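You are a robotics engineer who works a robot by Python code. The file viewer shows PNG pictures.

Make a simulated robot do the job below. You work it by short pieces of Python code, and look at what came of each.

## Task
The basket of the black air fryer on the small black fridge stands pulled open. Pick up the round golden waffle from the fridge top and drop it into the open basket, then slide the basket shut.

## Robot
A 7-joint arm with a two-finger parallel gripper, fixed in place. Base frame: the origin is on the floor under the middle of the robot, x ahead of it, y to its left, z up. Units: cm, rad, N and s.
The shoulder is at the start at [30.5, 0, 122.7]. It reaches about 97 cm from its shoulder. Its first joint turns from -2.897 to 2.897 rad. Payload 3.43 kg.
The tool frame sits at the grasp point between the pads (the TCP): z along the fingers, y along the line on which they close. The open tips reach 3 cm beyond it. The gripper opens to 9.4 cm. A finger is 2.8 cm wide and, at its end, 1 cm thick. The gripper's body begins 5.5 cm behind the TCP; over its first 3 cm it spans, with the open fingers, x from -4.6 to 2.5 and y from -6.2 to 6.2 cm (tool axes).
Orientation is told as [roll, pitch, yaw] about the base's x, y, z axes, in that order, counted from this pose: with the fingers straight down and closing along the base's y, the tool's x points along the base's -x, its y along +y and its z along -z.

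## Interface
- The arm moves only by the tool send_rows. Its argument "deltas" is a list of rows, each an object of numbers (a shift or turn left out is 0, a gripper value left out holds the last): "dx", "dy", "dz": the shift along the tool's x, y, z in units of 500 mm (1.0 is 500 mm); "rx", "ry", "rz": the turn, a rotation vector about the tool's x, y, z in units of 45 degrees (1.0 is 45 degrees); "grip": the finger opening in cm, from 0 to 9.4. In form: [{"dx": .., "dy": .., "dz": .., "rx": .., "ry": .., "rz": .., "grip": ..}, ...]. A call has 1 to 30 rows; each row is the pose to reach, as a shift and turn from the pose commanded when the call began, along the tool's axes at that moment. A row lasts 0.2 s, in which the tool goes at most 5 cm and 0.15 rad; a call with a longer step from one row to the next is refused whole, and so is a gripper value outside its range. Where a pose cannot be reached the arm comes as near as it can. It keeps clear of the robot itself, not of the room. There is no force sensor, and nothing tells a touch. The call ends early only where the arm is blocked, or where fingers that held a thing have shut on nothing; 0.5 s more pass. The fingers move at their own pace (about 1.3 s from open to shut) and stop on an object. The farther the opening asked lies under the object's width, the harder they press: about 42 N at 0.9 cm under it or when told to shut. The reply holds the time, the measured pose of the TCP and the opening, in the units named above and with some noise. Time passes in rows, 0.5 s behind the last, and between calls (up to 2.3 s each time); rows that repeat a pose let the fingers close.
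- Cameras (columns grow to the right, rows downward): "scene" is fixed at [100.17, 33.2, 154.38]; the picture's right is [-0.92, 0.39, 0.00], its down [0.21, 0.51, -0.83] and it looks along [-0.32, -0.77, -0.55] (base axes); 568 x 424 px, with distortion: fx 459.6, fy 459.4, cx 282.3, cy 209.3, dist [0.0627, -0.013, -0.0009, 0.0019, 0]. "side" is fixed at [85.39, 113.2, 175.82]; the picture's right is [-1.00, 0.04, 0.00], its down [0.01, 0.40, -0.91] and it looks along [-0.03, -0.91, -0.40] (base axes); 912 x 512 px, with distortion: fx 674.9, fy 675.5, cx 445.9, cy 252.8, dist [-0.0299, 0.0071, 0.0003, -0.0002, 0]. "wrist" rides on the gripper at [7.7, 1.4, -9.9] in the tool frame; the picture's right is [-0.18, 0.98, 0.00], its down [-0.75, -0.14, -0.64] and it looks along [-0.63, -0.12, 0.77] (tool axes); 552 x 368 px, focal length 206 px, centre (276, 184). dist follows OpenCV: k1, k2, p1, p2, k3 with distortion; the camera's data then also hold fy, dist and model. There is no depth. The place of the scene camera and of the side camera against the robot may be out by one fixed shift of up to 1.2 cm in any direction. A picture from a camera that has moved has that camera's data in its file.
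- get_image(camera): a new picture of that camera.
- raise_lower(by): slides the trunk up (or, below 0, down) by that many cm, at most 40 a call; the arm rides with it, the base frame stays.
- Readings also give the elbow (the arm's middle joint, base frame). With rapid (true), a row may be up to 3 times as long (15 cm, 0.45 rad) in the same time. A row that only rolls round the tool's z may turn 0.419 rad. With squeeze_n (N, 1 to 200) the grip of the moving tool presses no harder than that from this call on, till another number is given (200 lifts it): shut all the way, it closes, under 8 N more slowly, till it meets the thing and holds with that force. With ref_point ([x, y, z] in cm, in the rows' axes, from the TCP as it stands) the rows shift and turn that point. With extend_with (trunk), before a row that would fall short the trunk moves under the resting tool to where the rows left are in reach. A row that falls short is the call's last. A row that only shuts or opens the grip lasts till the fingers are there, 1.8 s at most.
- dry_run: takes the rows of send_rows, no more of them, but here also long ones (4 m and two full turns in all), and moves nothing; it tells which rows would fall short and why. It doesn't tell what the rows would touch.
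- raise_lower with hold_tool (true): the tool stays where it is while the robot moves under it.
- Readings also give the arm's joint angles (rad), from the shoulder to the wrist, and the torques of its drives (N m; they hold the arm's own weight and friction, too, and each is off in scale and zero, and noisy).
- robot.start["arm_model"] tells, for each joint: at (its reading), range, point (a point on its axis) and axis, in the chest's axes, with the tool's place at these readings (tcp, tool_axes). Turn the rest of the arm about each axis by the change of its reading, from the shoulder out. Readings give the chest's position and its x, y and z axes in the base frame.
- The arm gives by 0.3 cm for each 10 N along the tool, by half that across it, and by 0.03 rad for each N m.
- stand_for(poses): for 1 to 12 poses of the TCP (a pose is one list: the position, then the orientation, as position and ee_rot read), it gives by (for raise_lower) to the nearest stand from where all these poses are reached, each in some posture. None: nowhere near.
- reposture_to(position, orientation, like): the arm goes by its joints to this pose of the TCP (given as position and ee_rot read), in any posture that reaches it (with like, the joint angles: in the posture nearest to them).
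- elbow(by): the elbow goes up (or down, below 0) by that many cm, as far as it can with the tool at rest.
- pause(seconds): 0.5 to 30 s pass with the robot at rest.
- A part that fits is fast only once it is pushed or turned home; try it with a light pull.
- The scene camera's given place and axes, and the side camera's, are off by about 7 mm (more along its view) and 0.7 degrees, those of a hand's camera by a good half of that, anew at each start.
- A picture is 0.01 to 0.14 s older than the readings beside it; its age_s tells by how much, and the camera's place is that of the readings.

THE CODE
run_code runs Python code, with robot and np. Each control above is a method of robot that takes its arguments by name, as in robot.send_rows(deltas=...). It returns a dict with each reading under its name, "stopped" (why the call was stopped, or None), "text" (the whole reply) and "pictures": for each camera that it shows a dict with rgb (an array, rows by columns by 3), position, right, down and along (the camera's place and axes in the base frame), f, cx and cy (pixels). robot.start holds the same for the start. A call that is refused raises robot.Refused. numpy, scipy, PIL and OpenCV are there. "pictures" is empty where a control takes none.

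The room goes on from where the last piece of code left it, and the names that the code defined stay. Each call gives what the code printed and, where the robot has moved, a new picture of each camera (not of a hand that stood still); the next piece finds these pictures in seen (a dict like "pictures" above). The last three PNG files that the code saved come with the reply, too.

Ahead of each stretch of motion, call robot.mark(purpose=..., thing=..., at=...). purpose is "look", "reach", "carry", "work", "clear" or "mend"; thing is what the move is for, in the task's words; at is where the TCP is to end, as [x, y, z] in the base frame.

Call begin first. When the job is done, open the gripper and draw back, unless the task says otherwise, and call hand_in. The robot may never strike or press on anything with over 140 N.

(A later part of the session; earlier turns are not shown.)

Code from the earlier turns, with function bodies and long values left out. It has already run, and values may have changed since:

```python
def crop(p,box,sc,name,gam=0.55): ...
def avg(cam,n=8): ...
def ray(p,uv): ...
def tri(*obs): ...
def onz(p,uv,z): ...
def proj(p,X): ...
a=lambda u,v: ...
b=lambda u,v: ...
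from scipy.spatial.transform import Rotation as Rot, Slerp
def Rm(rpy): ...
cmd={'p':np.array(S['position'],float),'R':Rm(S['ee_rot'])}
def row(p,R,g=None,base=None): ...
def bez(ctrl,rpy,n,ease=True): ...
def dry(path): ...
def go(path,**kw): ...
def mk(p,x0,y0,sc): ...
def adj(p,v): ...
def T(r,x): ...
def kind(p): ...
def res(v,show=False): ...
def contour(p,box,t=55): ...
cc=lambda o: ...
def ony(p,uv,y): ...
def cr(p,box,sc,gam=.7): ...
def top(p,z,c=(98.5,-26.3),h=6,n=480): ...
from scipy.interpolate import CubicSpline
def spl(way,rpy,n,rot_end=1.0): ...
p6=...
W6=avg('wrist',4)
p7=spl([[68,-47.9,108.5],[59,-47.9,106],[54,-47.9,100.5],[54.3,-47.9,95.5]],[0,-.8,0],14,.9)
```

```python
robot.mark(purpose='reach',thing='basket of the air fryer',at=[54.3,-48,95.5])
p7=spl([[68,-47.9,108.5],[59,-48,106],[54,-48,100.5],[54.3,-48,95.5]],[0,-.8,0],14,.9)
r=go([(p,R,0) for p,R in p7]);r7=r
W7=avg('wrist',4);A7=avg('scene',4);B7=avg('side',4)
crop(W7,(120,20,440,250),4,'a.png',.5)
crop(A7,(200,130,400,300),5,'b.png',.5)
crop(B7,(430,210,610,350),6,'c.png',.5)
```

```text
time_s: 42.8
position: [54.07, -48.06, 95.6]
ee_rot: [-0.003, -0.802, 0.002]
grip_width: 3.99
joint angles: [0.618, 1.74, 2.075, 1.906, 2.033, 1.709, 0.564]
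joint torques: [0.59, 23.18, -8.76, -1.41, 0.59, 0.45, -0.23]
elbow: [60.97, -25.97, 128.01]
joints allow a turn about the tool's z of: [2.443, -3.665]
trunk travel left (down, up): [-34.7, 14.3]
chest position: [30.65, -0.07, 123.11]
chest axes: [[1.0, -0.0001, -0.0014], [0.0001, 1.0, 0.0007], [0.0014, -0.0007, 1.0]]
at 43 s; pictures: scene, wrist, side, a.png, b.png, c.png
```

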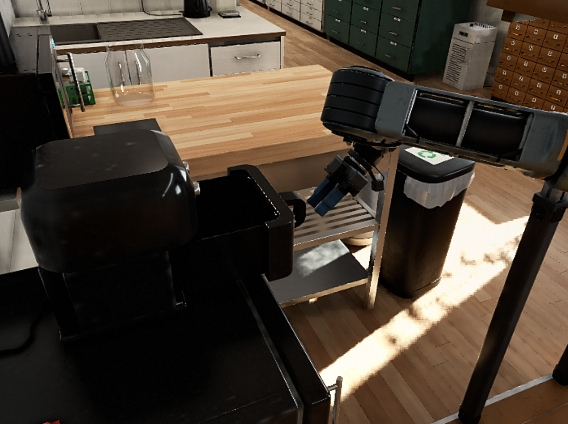

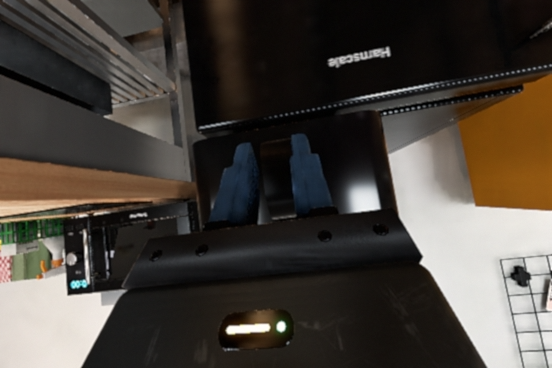

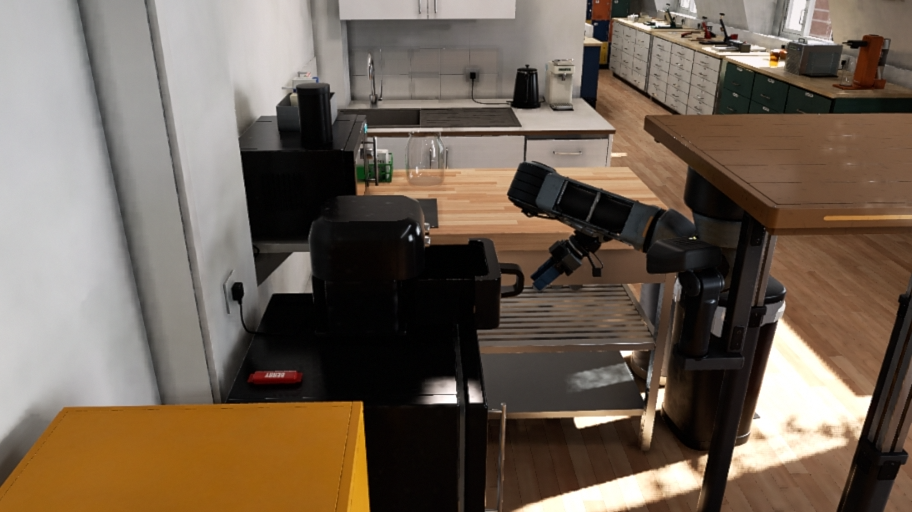

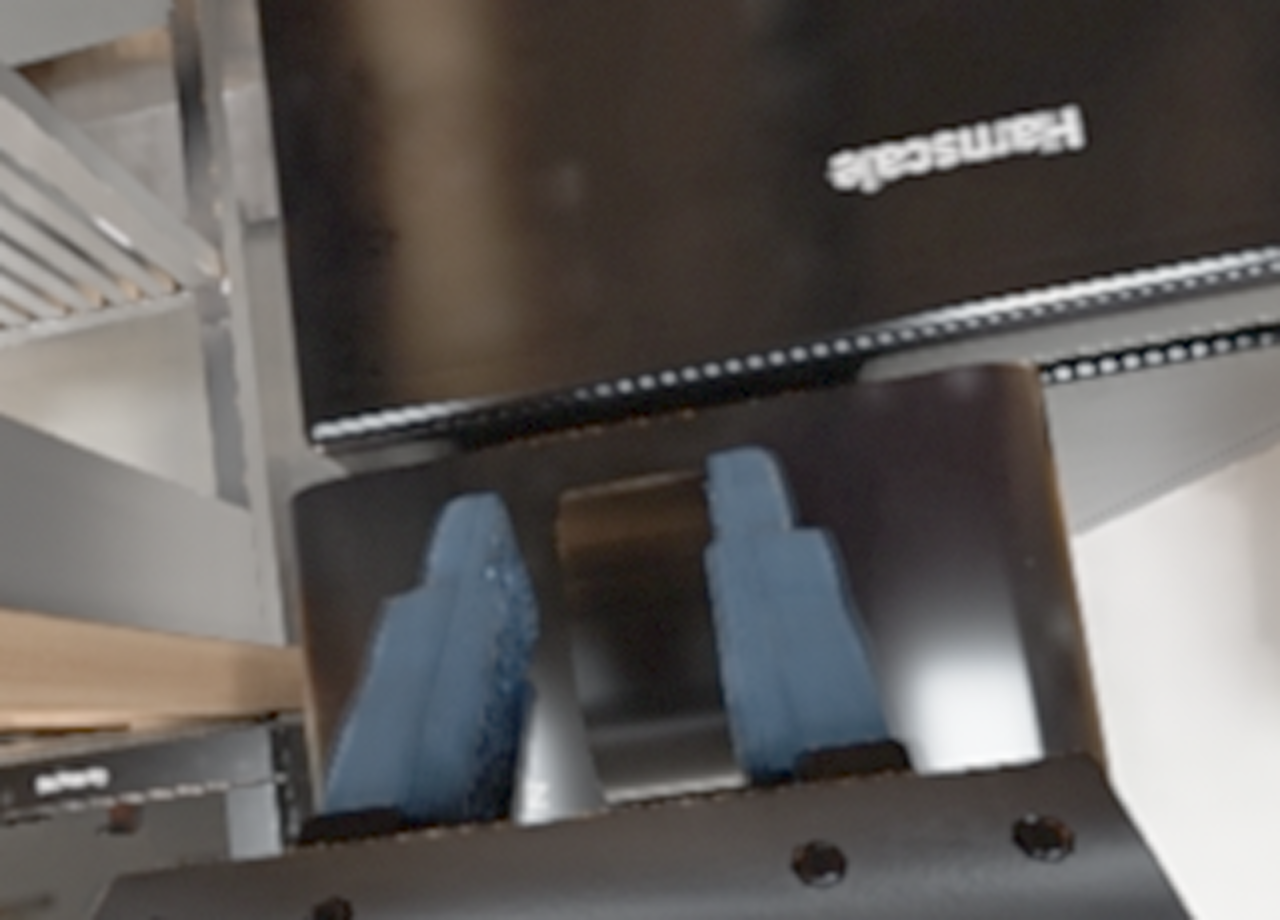

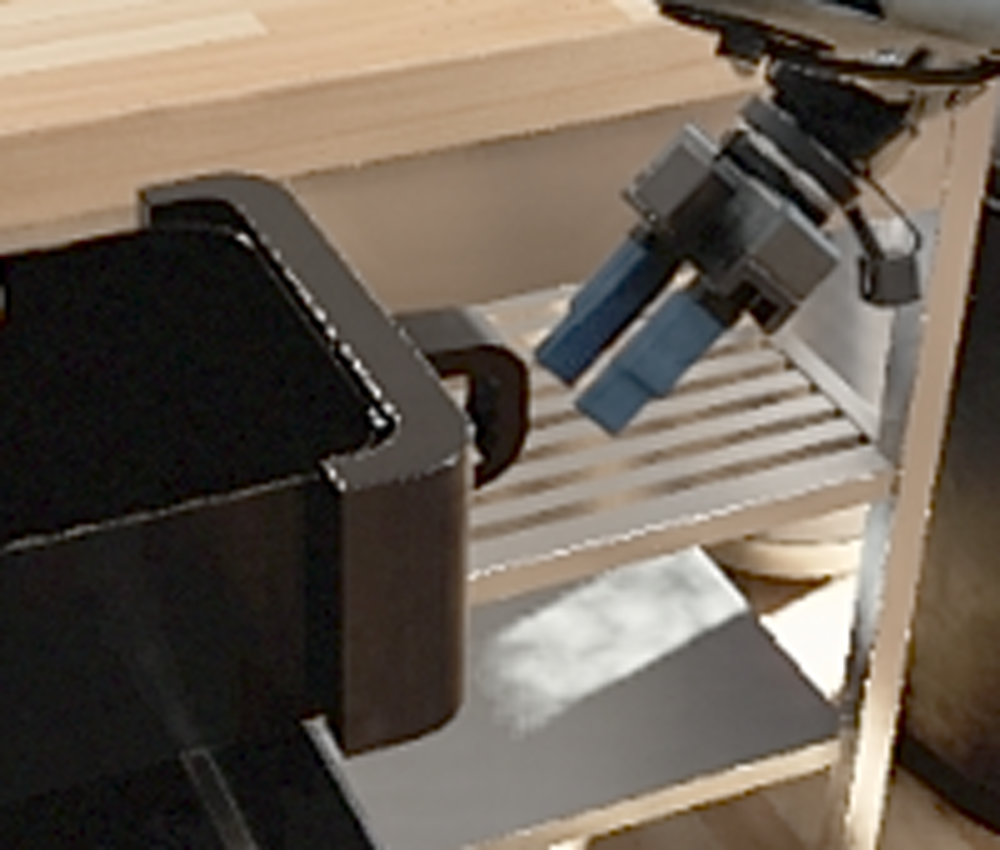

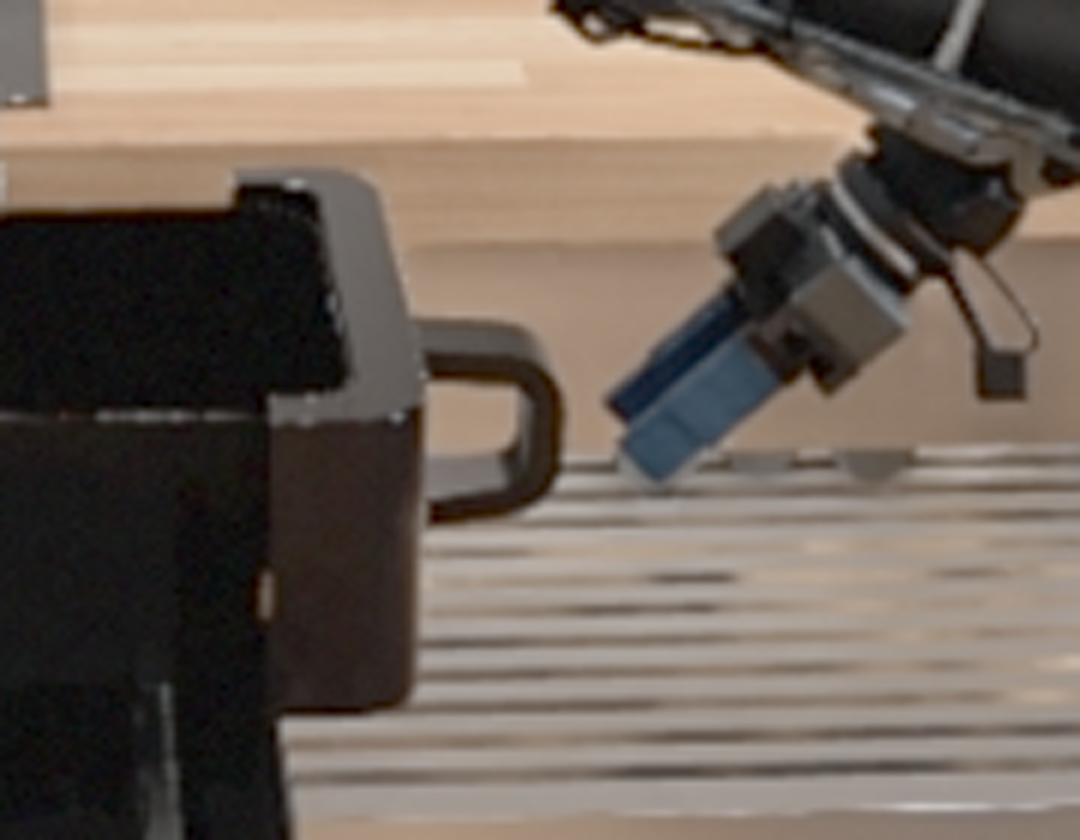

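```python
robot.mark(purpose='work',thing='basket of the air fryer',at=[75,-48,95.5])
r=go([(cmd['p'],cmd['R'],0)],squeeze_n=200)
assert r['grip_width']<1
r=go(bez([[73.6,-48,95.5]],[0,-.8,0],15));r8=r
W8=avg('wrist',4);A8=avg('scene');B8=avg('side')
crop(W8,(120,20,440,250),4,'a.png',.5)
crop(A8,(100,150,300,330),5,'b.png',.4)
crop(B8,(340,210,520,350),6,'c.png',.4)
```

```text
time_s: 44.0
position: [54.15, -48.22, 95.66]
ee_rot: [0.002, -0.797, -0.003]
grip_width: 0.0
joint angles: [0.618, 1.74, 2.073, 1.902, 2.028, 1.707, 0.571]
joint torques: [0.42, 23.15, -8.7, -1.29, 0.59, 0.49, -0.29]
elbow: [60.97, -26.12, 128.12]
joints allow a turn about the tool's z of: [2.443, -3.665]
trunk travel left (down, up): [-34.7, 14.3]
chest position: [30.65, -0.07, 123.11]
chest axes: [[1.0, 0.0, -0.0014], [0.0, 1.0, 0.0007], [0.0014, -0.0007, 1.0]]
time_s: 47.3
position: [73.49, -47.98, 95.83]
ee_rot: [0.002, -0.797, -0.002]
grip_width: 0.0
joint angles: [0.396, 1.775, 2.147, 1.662, 2.129, 1.403, 0.911]
joint torques: [-0.31, 26.05, -8.2, -3.31, 1.14, 0.31, -0.25]
elbow: [65.94, -18.51, 129.55]
joints allow a turn about the tool's z of: [2.269, -4.538]
trunk travel left (down, up): [-34.7, 14.3]
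chest position: [30.67, -0.05, 123.11]
chest axes: [[1.0, 0.0, -0.0015], [0.0, 1.0, 0.0006], [0.0015, -0.0006, 1.0]]
at 47 s; pictures: scene, wrist, side, a.png, b.png, c.png
```

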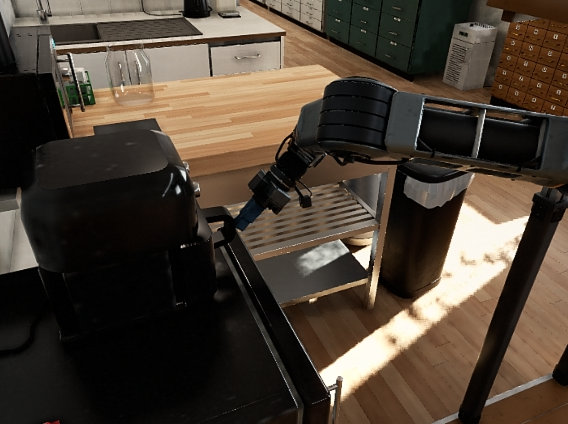

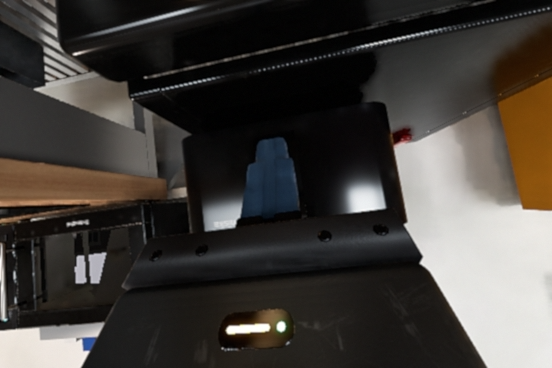

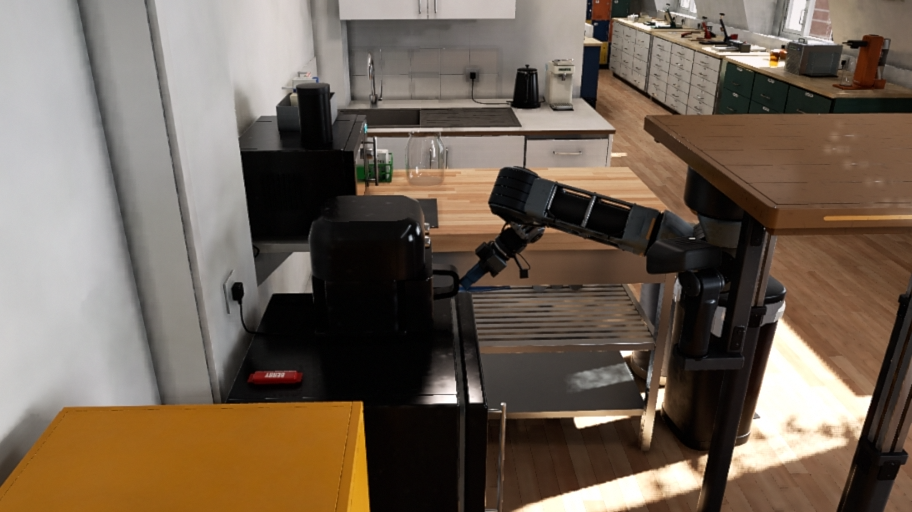

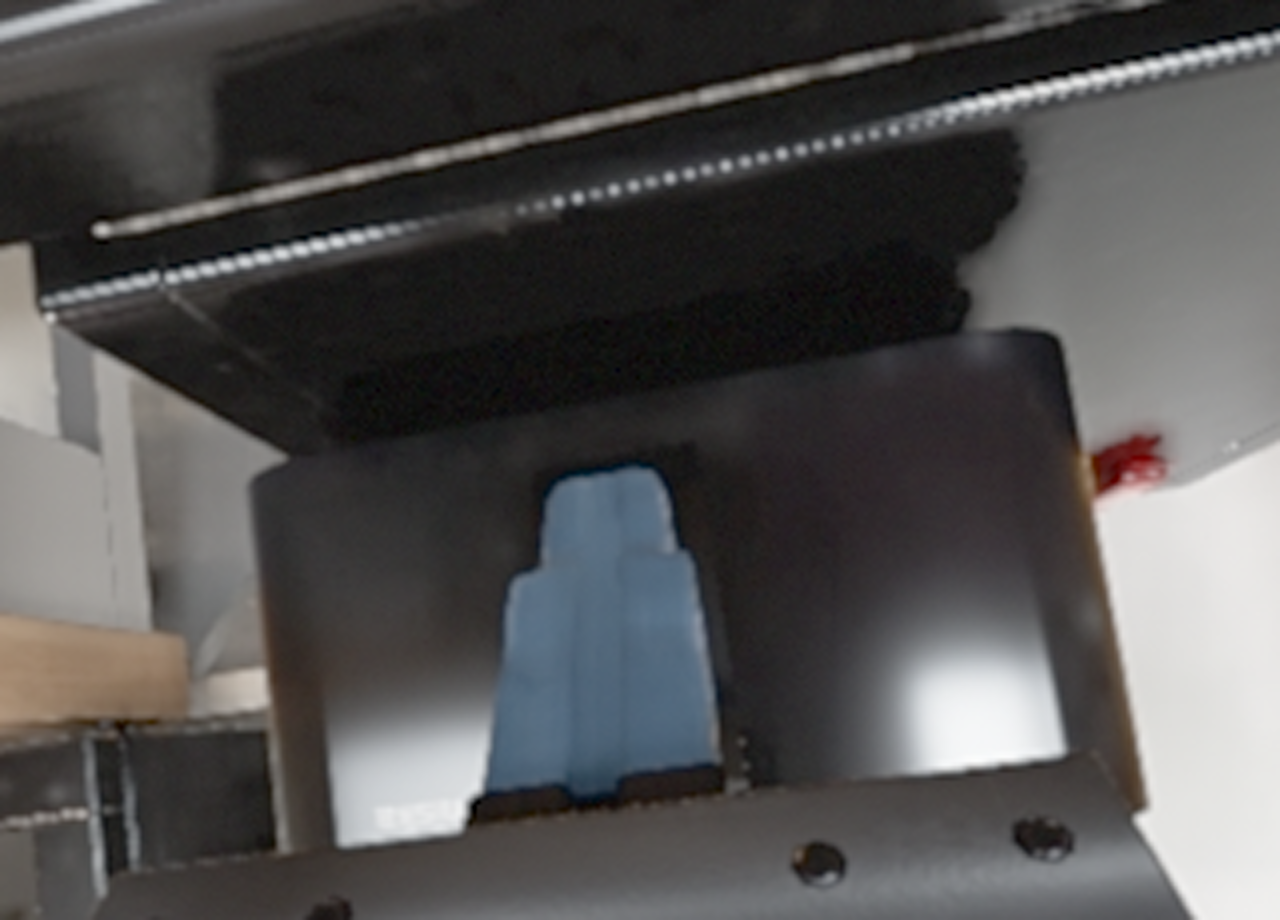

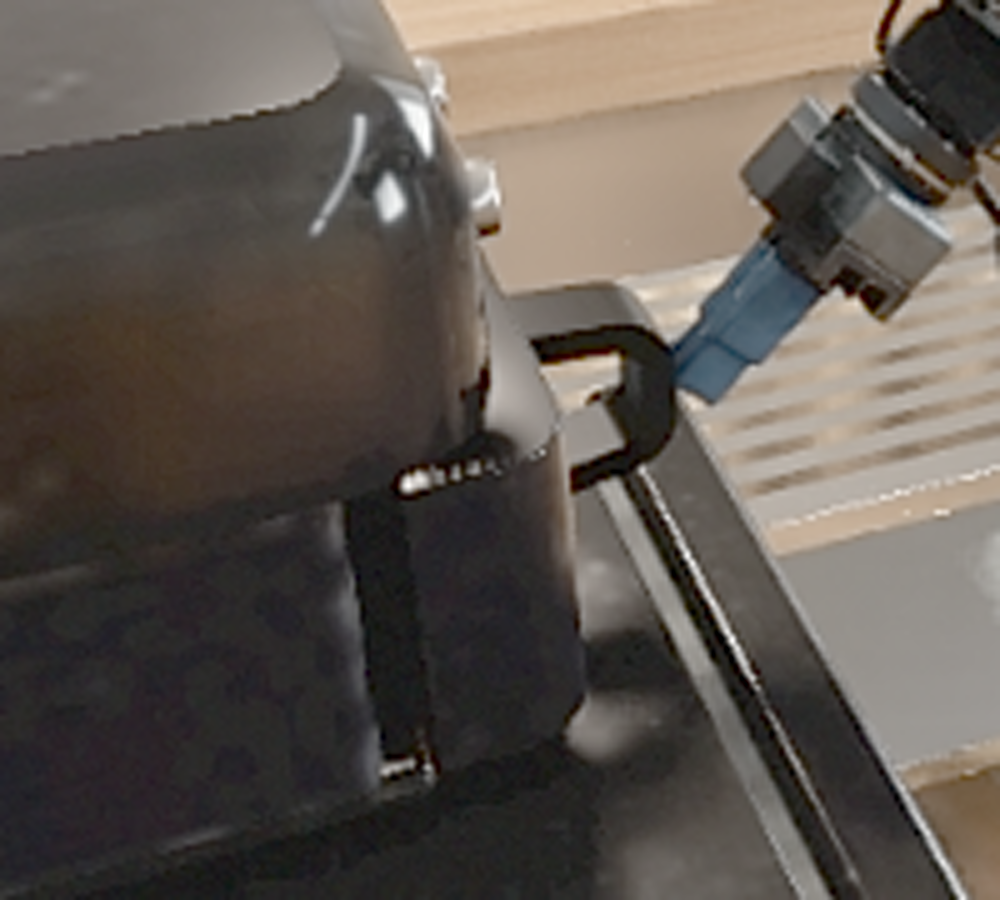

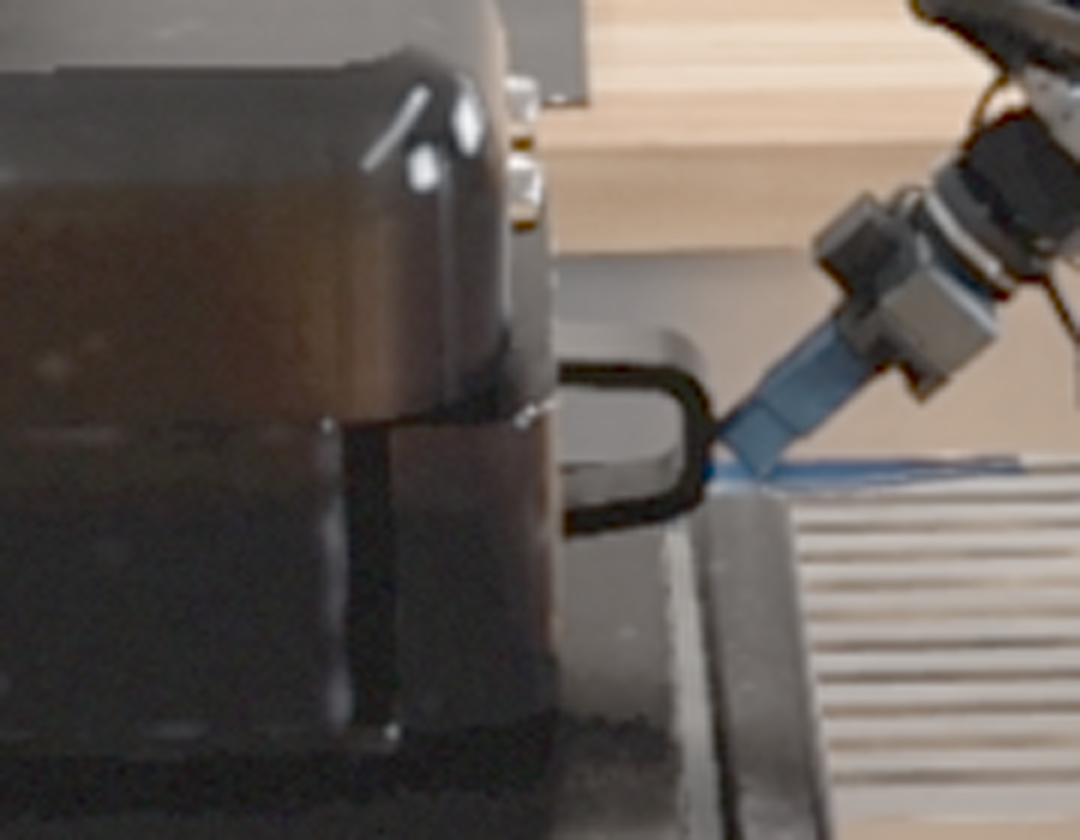

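```python
r=go(bez([[75.9,-48,95.5]],[0,-.8,0],5));r9=r
A9=avg('scene');B9=avg('side')
crop(A9,(100,150,300,330),5,'b.png',.4)
crop(B9,(340,210,520,350),6,'c.png',.4)
```

```text
time_s: 48.4
position: [75.33, -47.95, 95.85]
ee_rot: [0.005, -0.794, -0.003]
grip_width: 0.0
joint angles: [0.38, 1.773, 2.15, 1.623, 2.128, 1.37, 0.953]
joint torques: [-1.6, 28.3, -8.21, -7.05, 2.6, 0.32, -0.19]
elbow: [66.37, -18.0, 129.41]
joints allow a turn about the tool's z of: [2.094, -4.538]
trunk travel left (down, up): [-34.7, 14.3]
chest position: [30.69, -0.07, 123.06]
chest axes: [[1.0, -0.0001, -0.0012], [0.0001, 1.0, 0.0004], [0.0012, -0.0004, 1.0]]
at 48 s; pictures: scene, wrist, side, b.png, c.png
```

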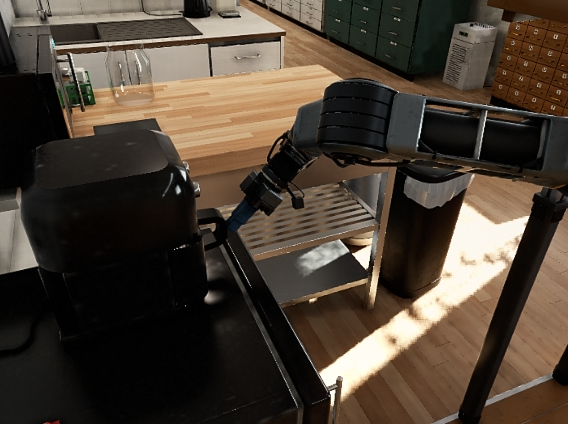

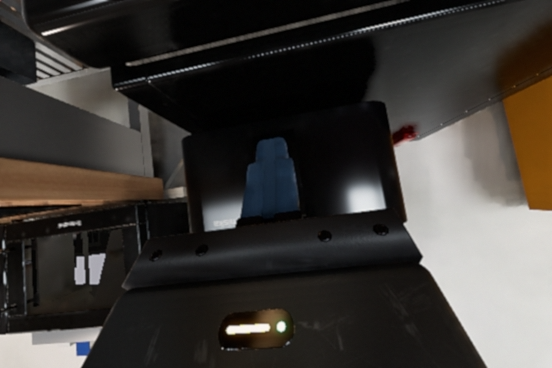

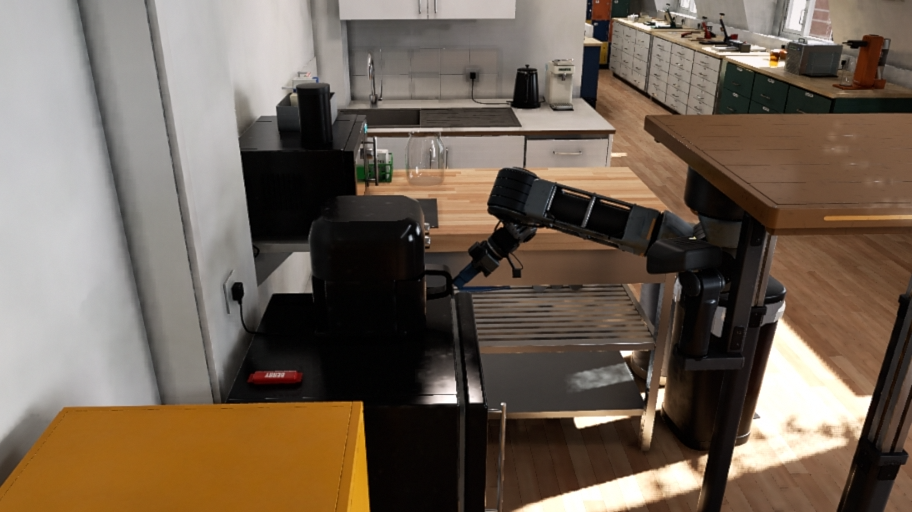

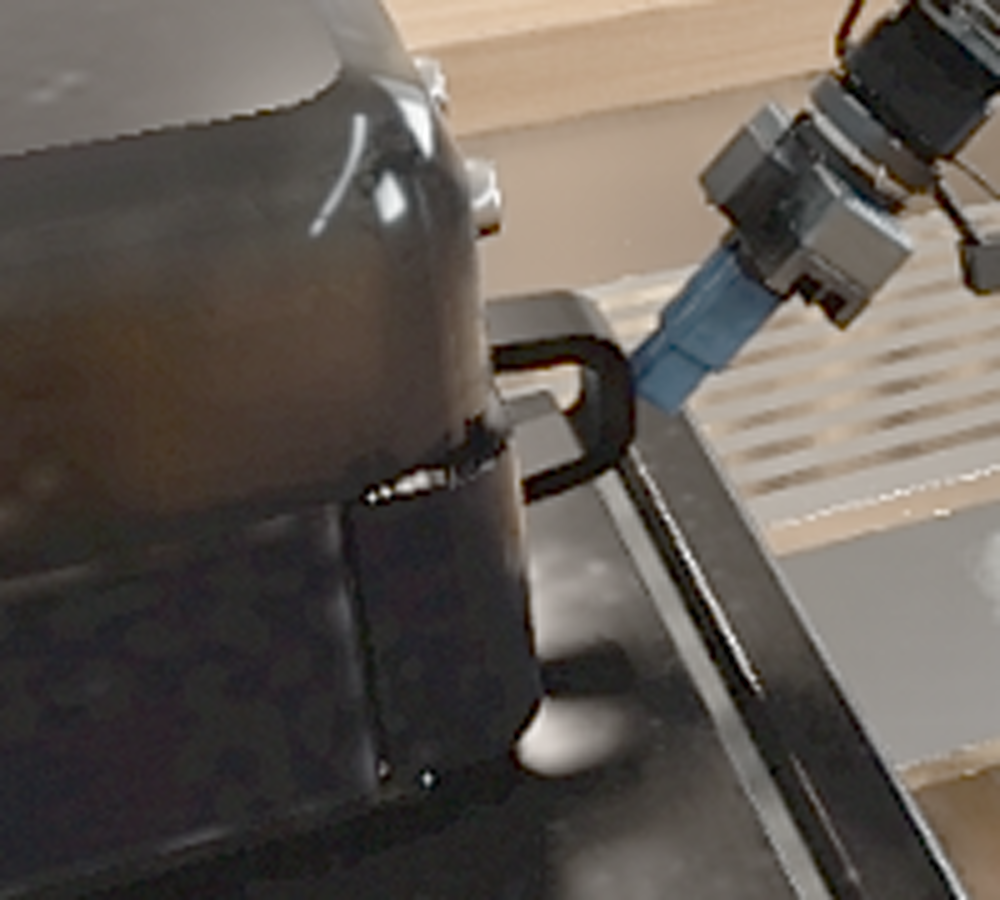

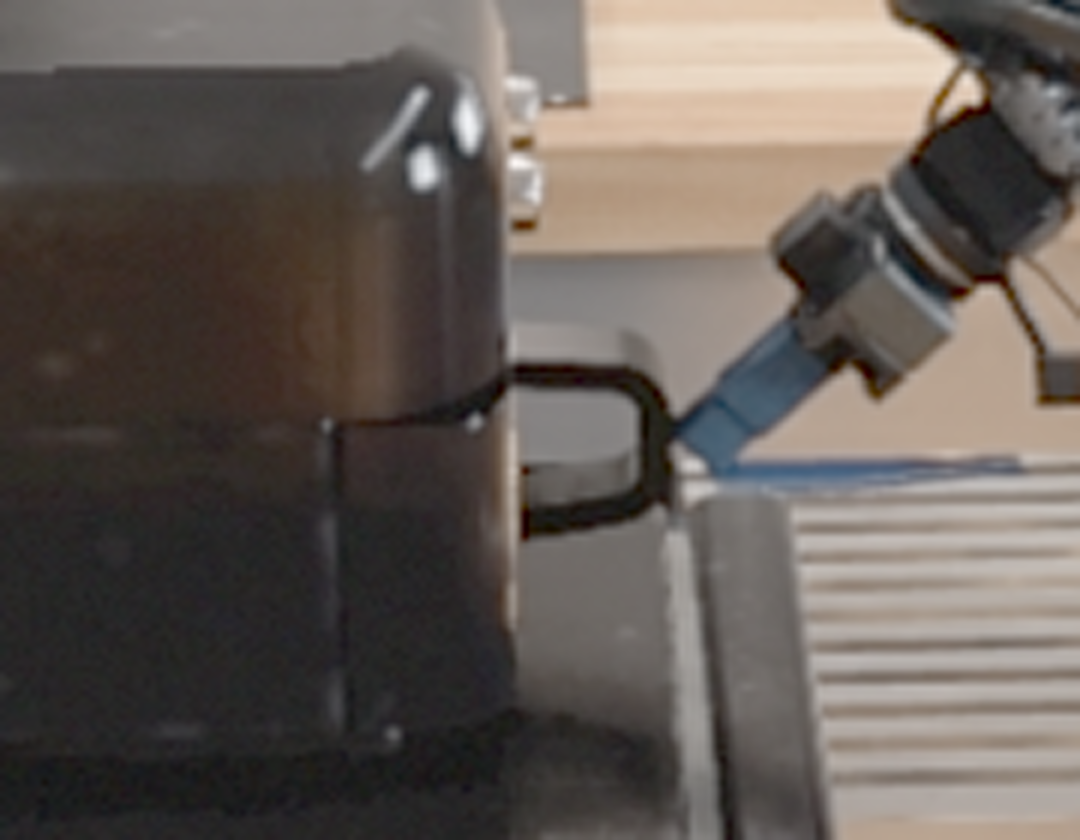

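```python
robot.mark(purpose='clear',thing='basket of the air fryer',at=[59,-47,106])
p=bez([[66,-48,96.5],[59,-47,106]],[0,-.65,0],9)
r=go([(q[0],q[1],0 if i<1 else 9.4) for i,q in enumerate(p)])
A10=avg('scene');B10=avg('side')
crop(avg('wrist',4),(120,20,440,250),4,'a.png',.5)
crop(A10,(100,150,300,330),5,'b.png',.4)
crop(B10,(340,210,520,350),6,'c.png',.4)
```

```text
time_s: 50.8
position: [58.98, -47.14, 106.17]
ee_rot: [-0.002, -0.649, -0.002]
grip_width: 9.36
joint angles: [0.419, 1.939, 1.902, 1.937, 1.817, 1.583, 0.798]
joint torques: [0.51, 22.62, -8.93, -2.74, 0.77, 0.33, -0.25]
elbow: [63.96, -18.77, 136.61]
joints allow a turn about the tool's z of: [2.094, -3.84]
trunk travel left (down, up): [-34.7, 14.3]
chest position: [30.73, -0.1, 123.05]
chest axes: [[1.0, 0.0, -0.0014], [0.0, 1.0, 0.0006], [0.0014, -0.0006, 1.0]]
at 51 s; pictures: scene, wrist, side, a.png, b.png, c.png
```

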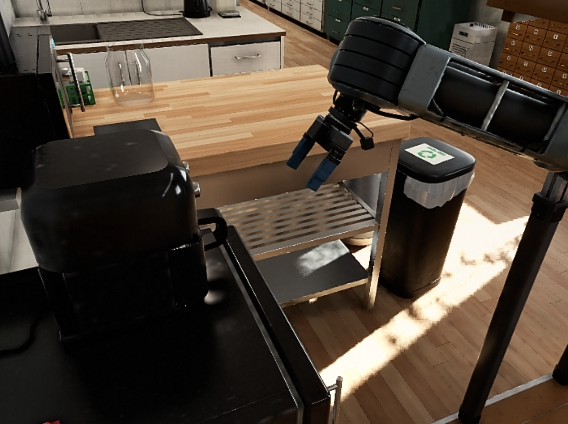

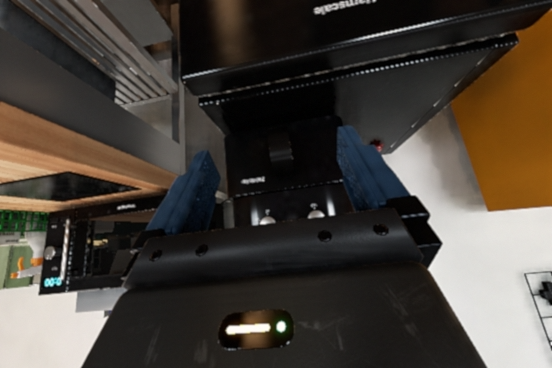

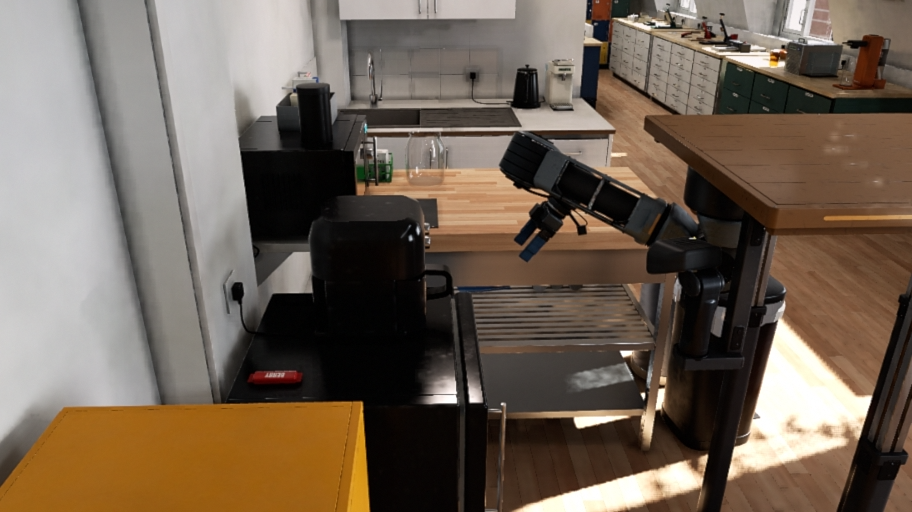

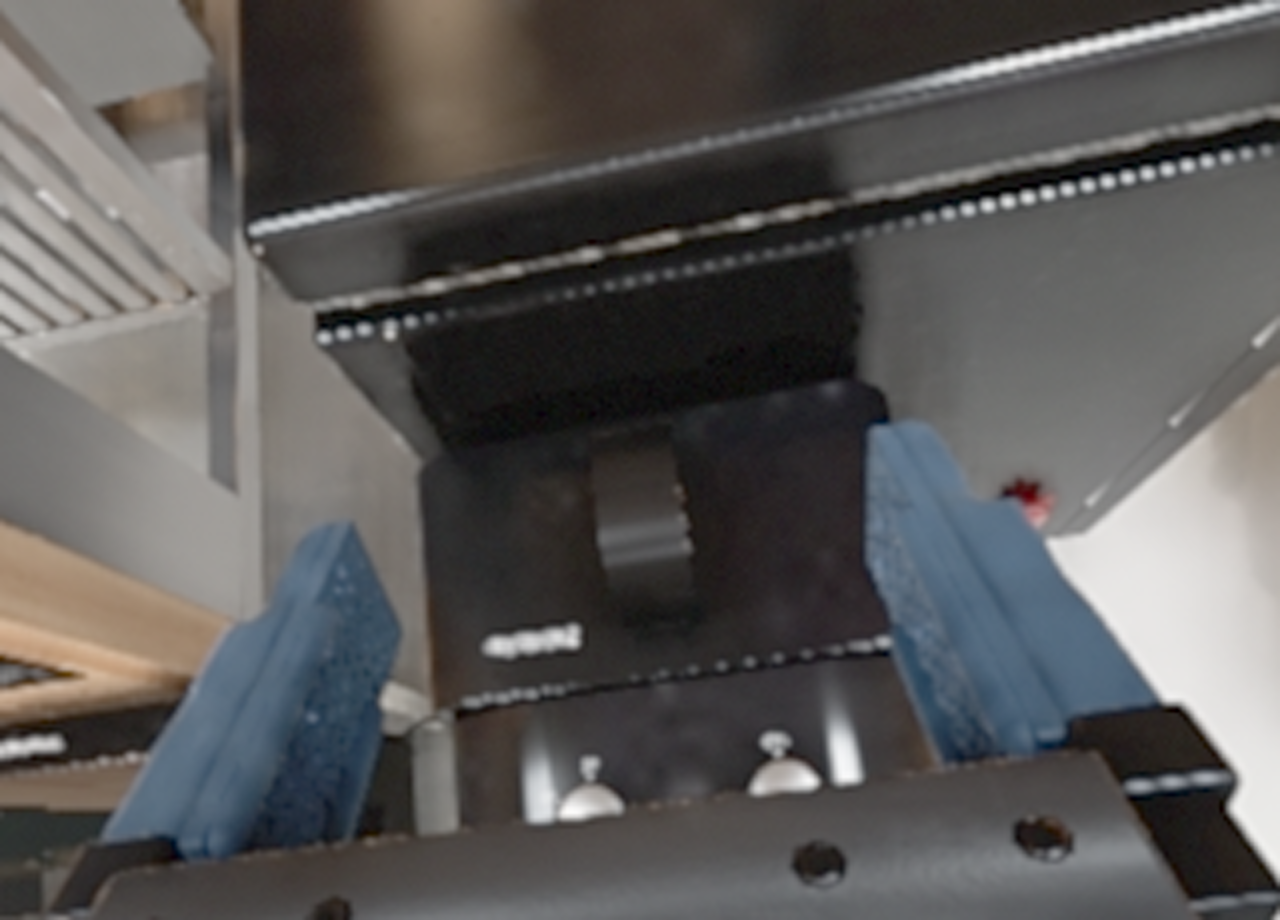

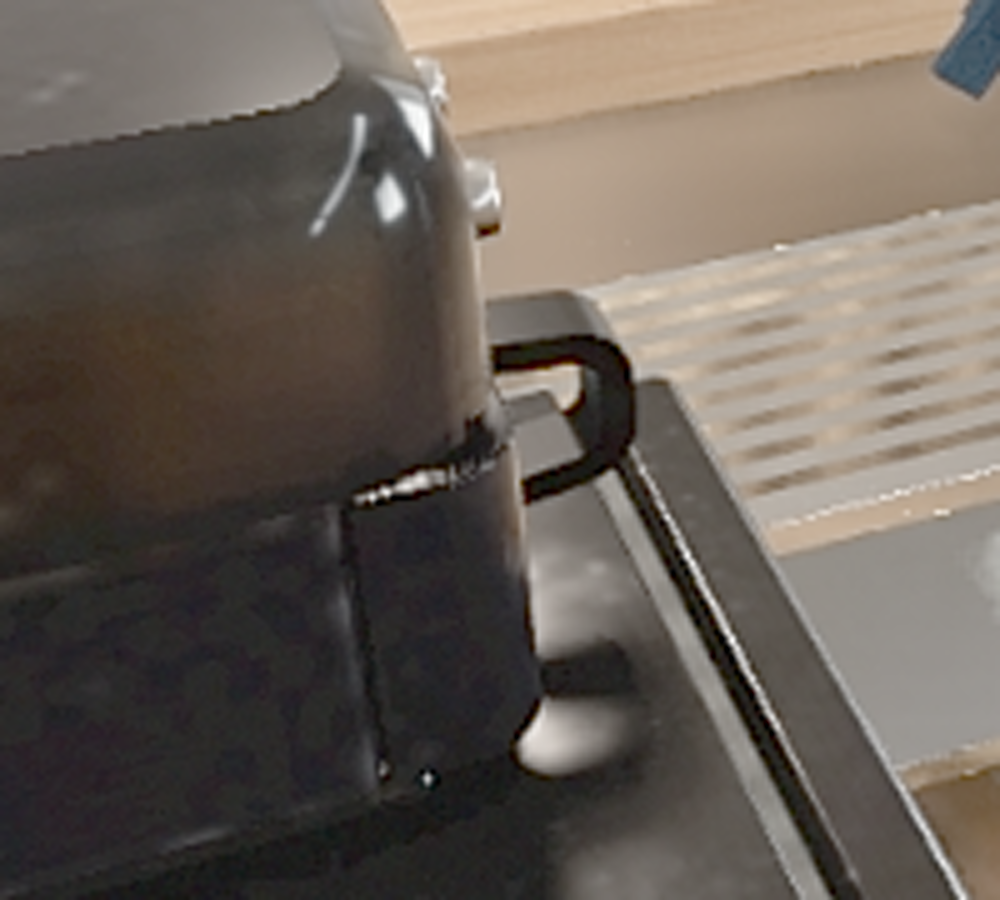

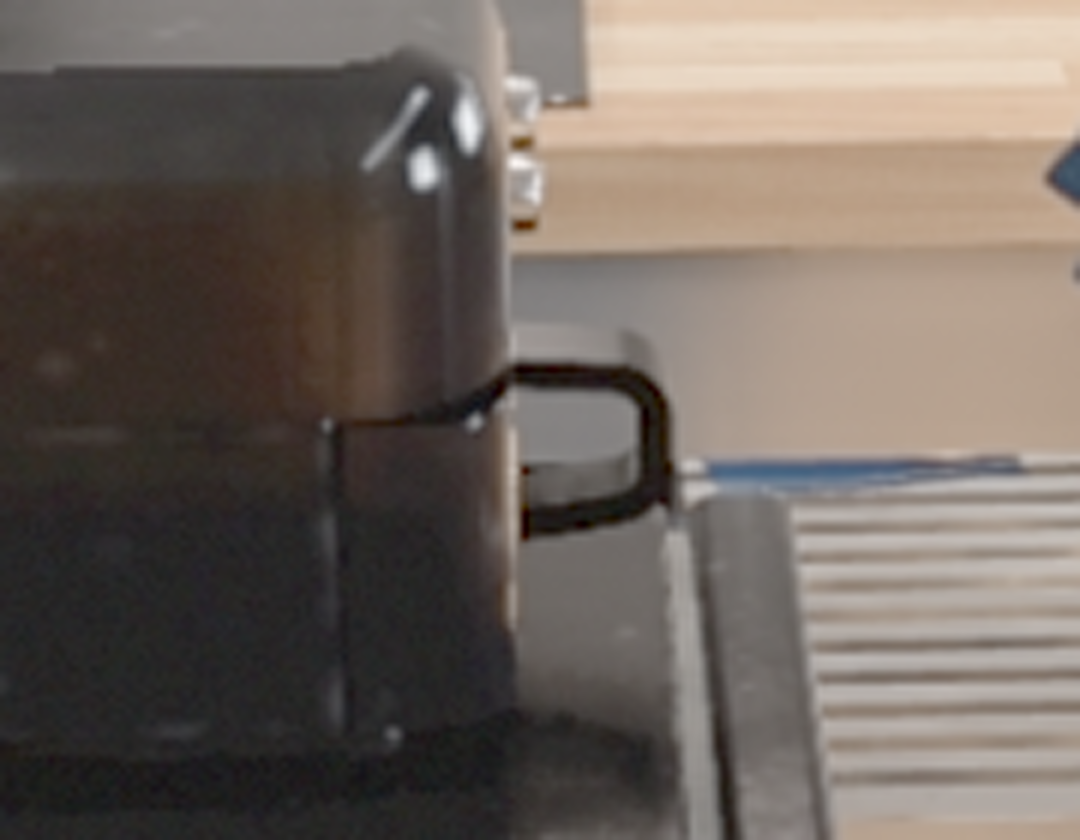

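Request:
hand_in()

```text
Handed in.
```

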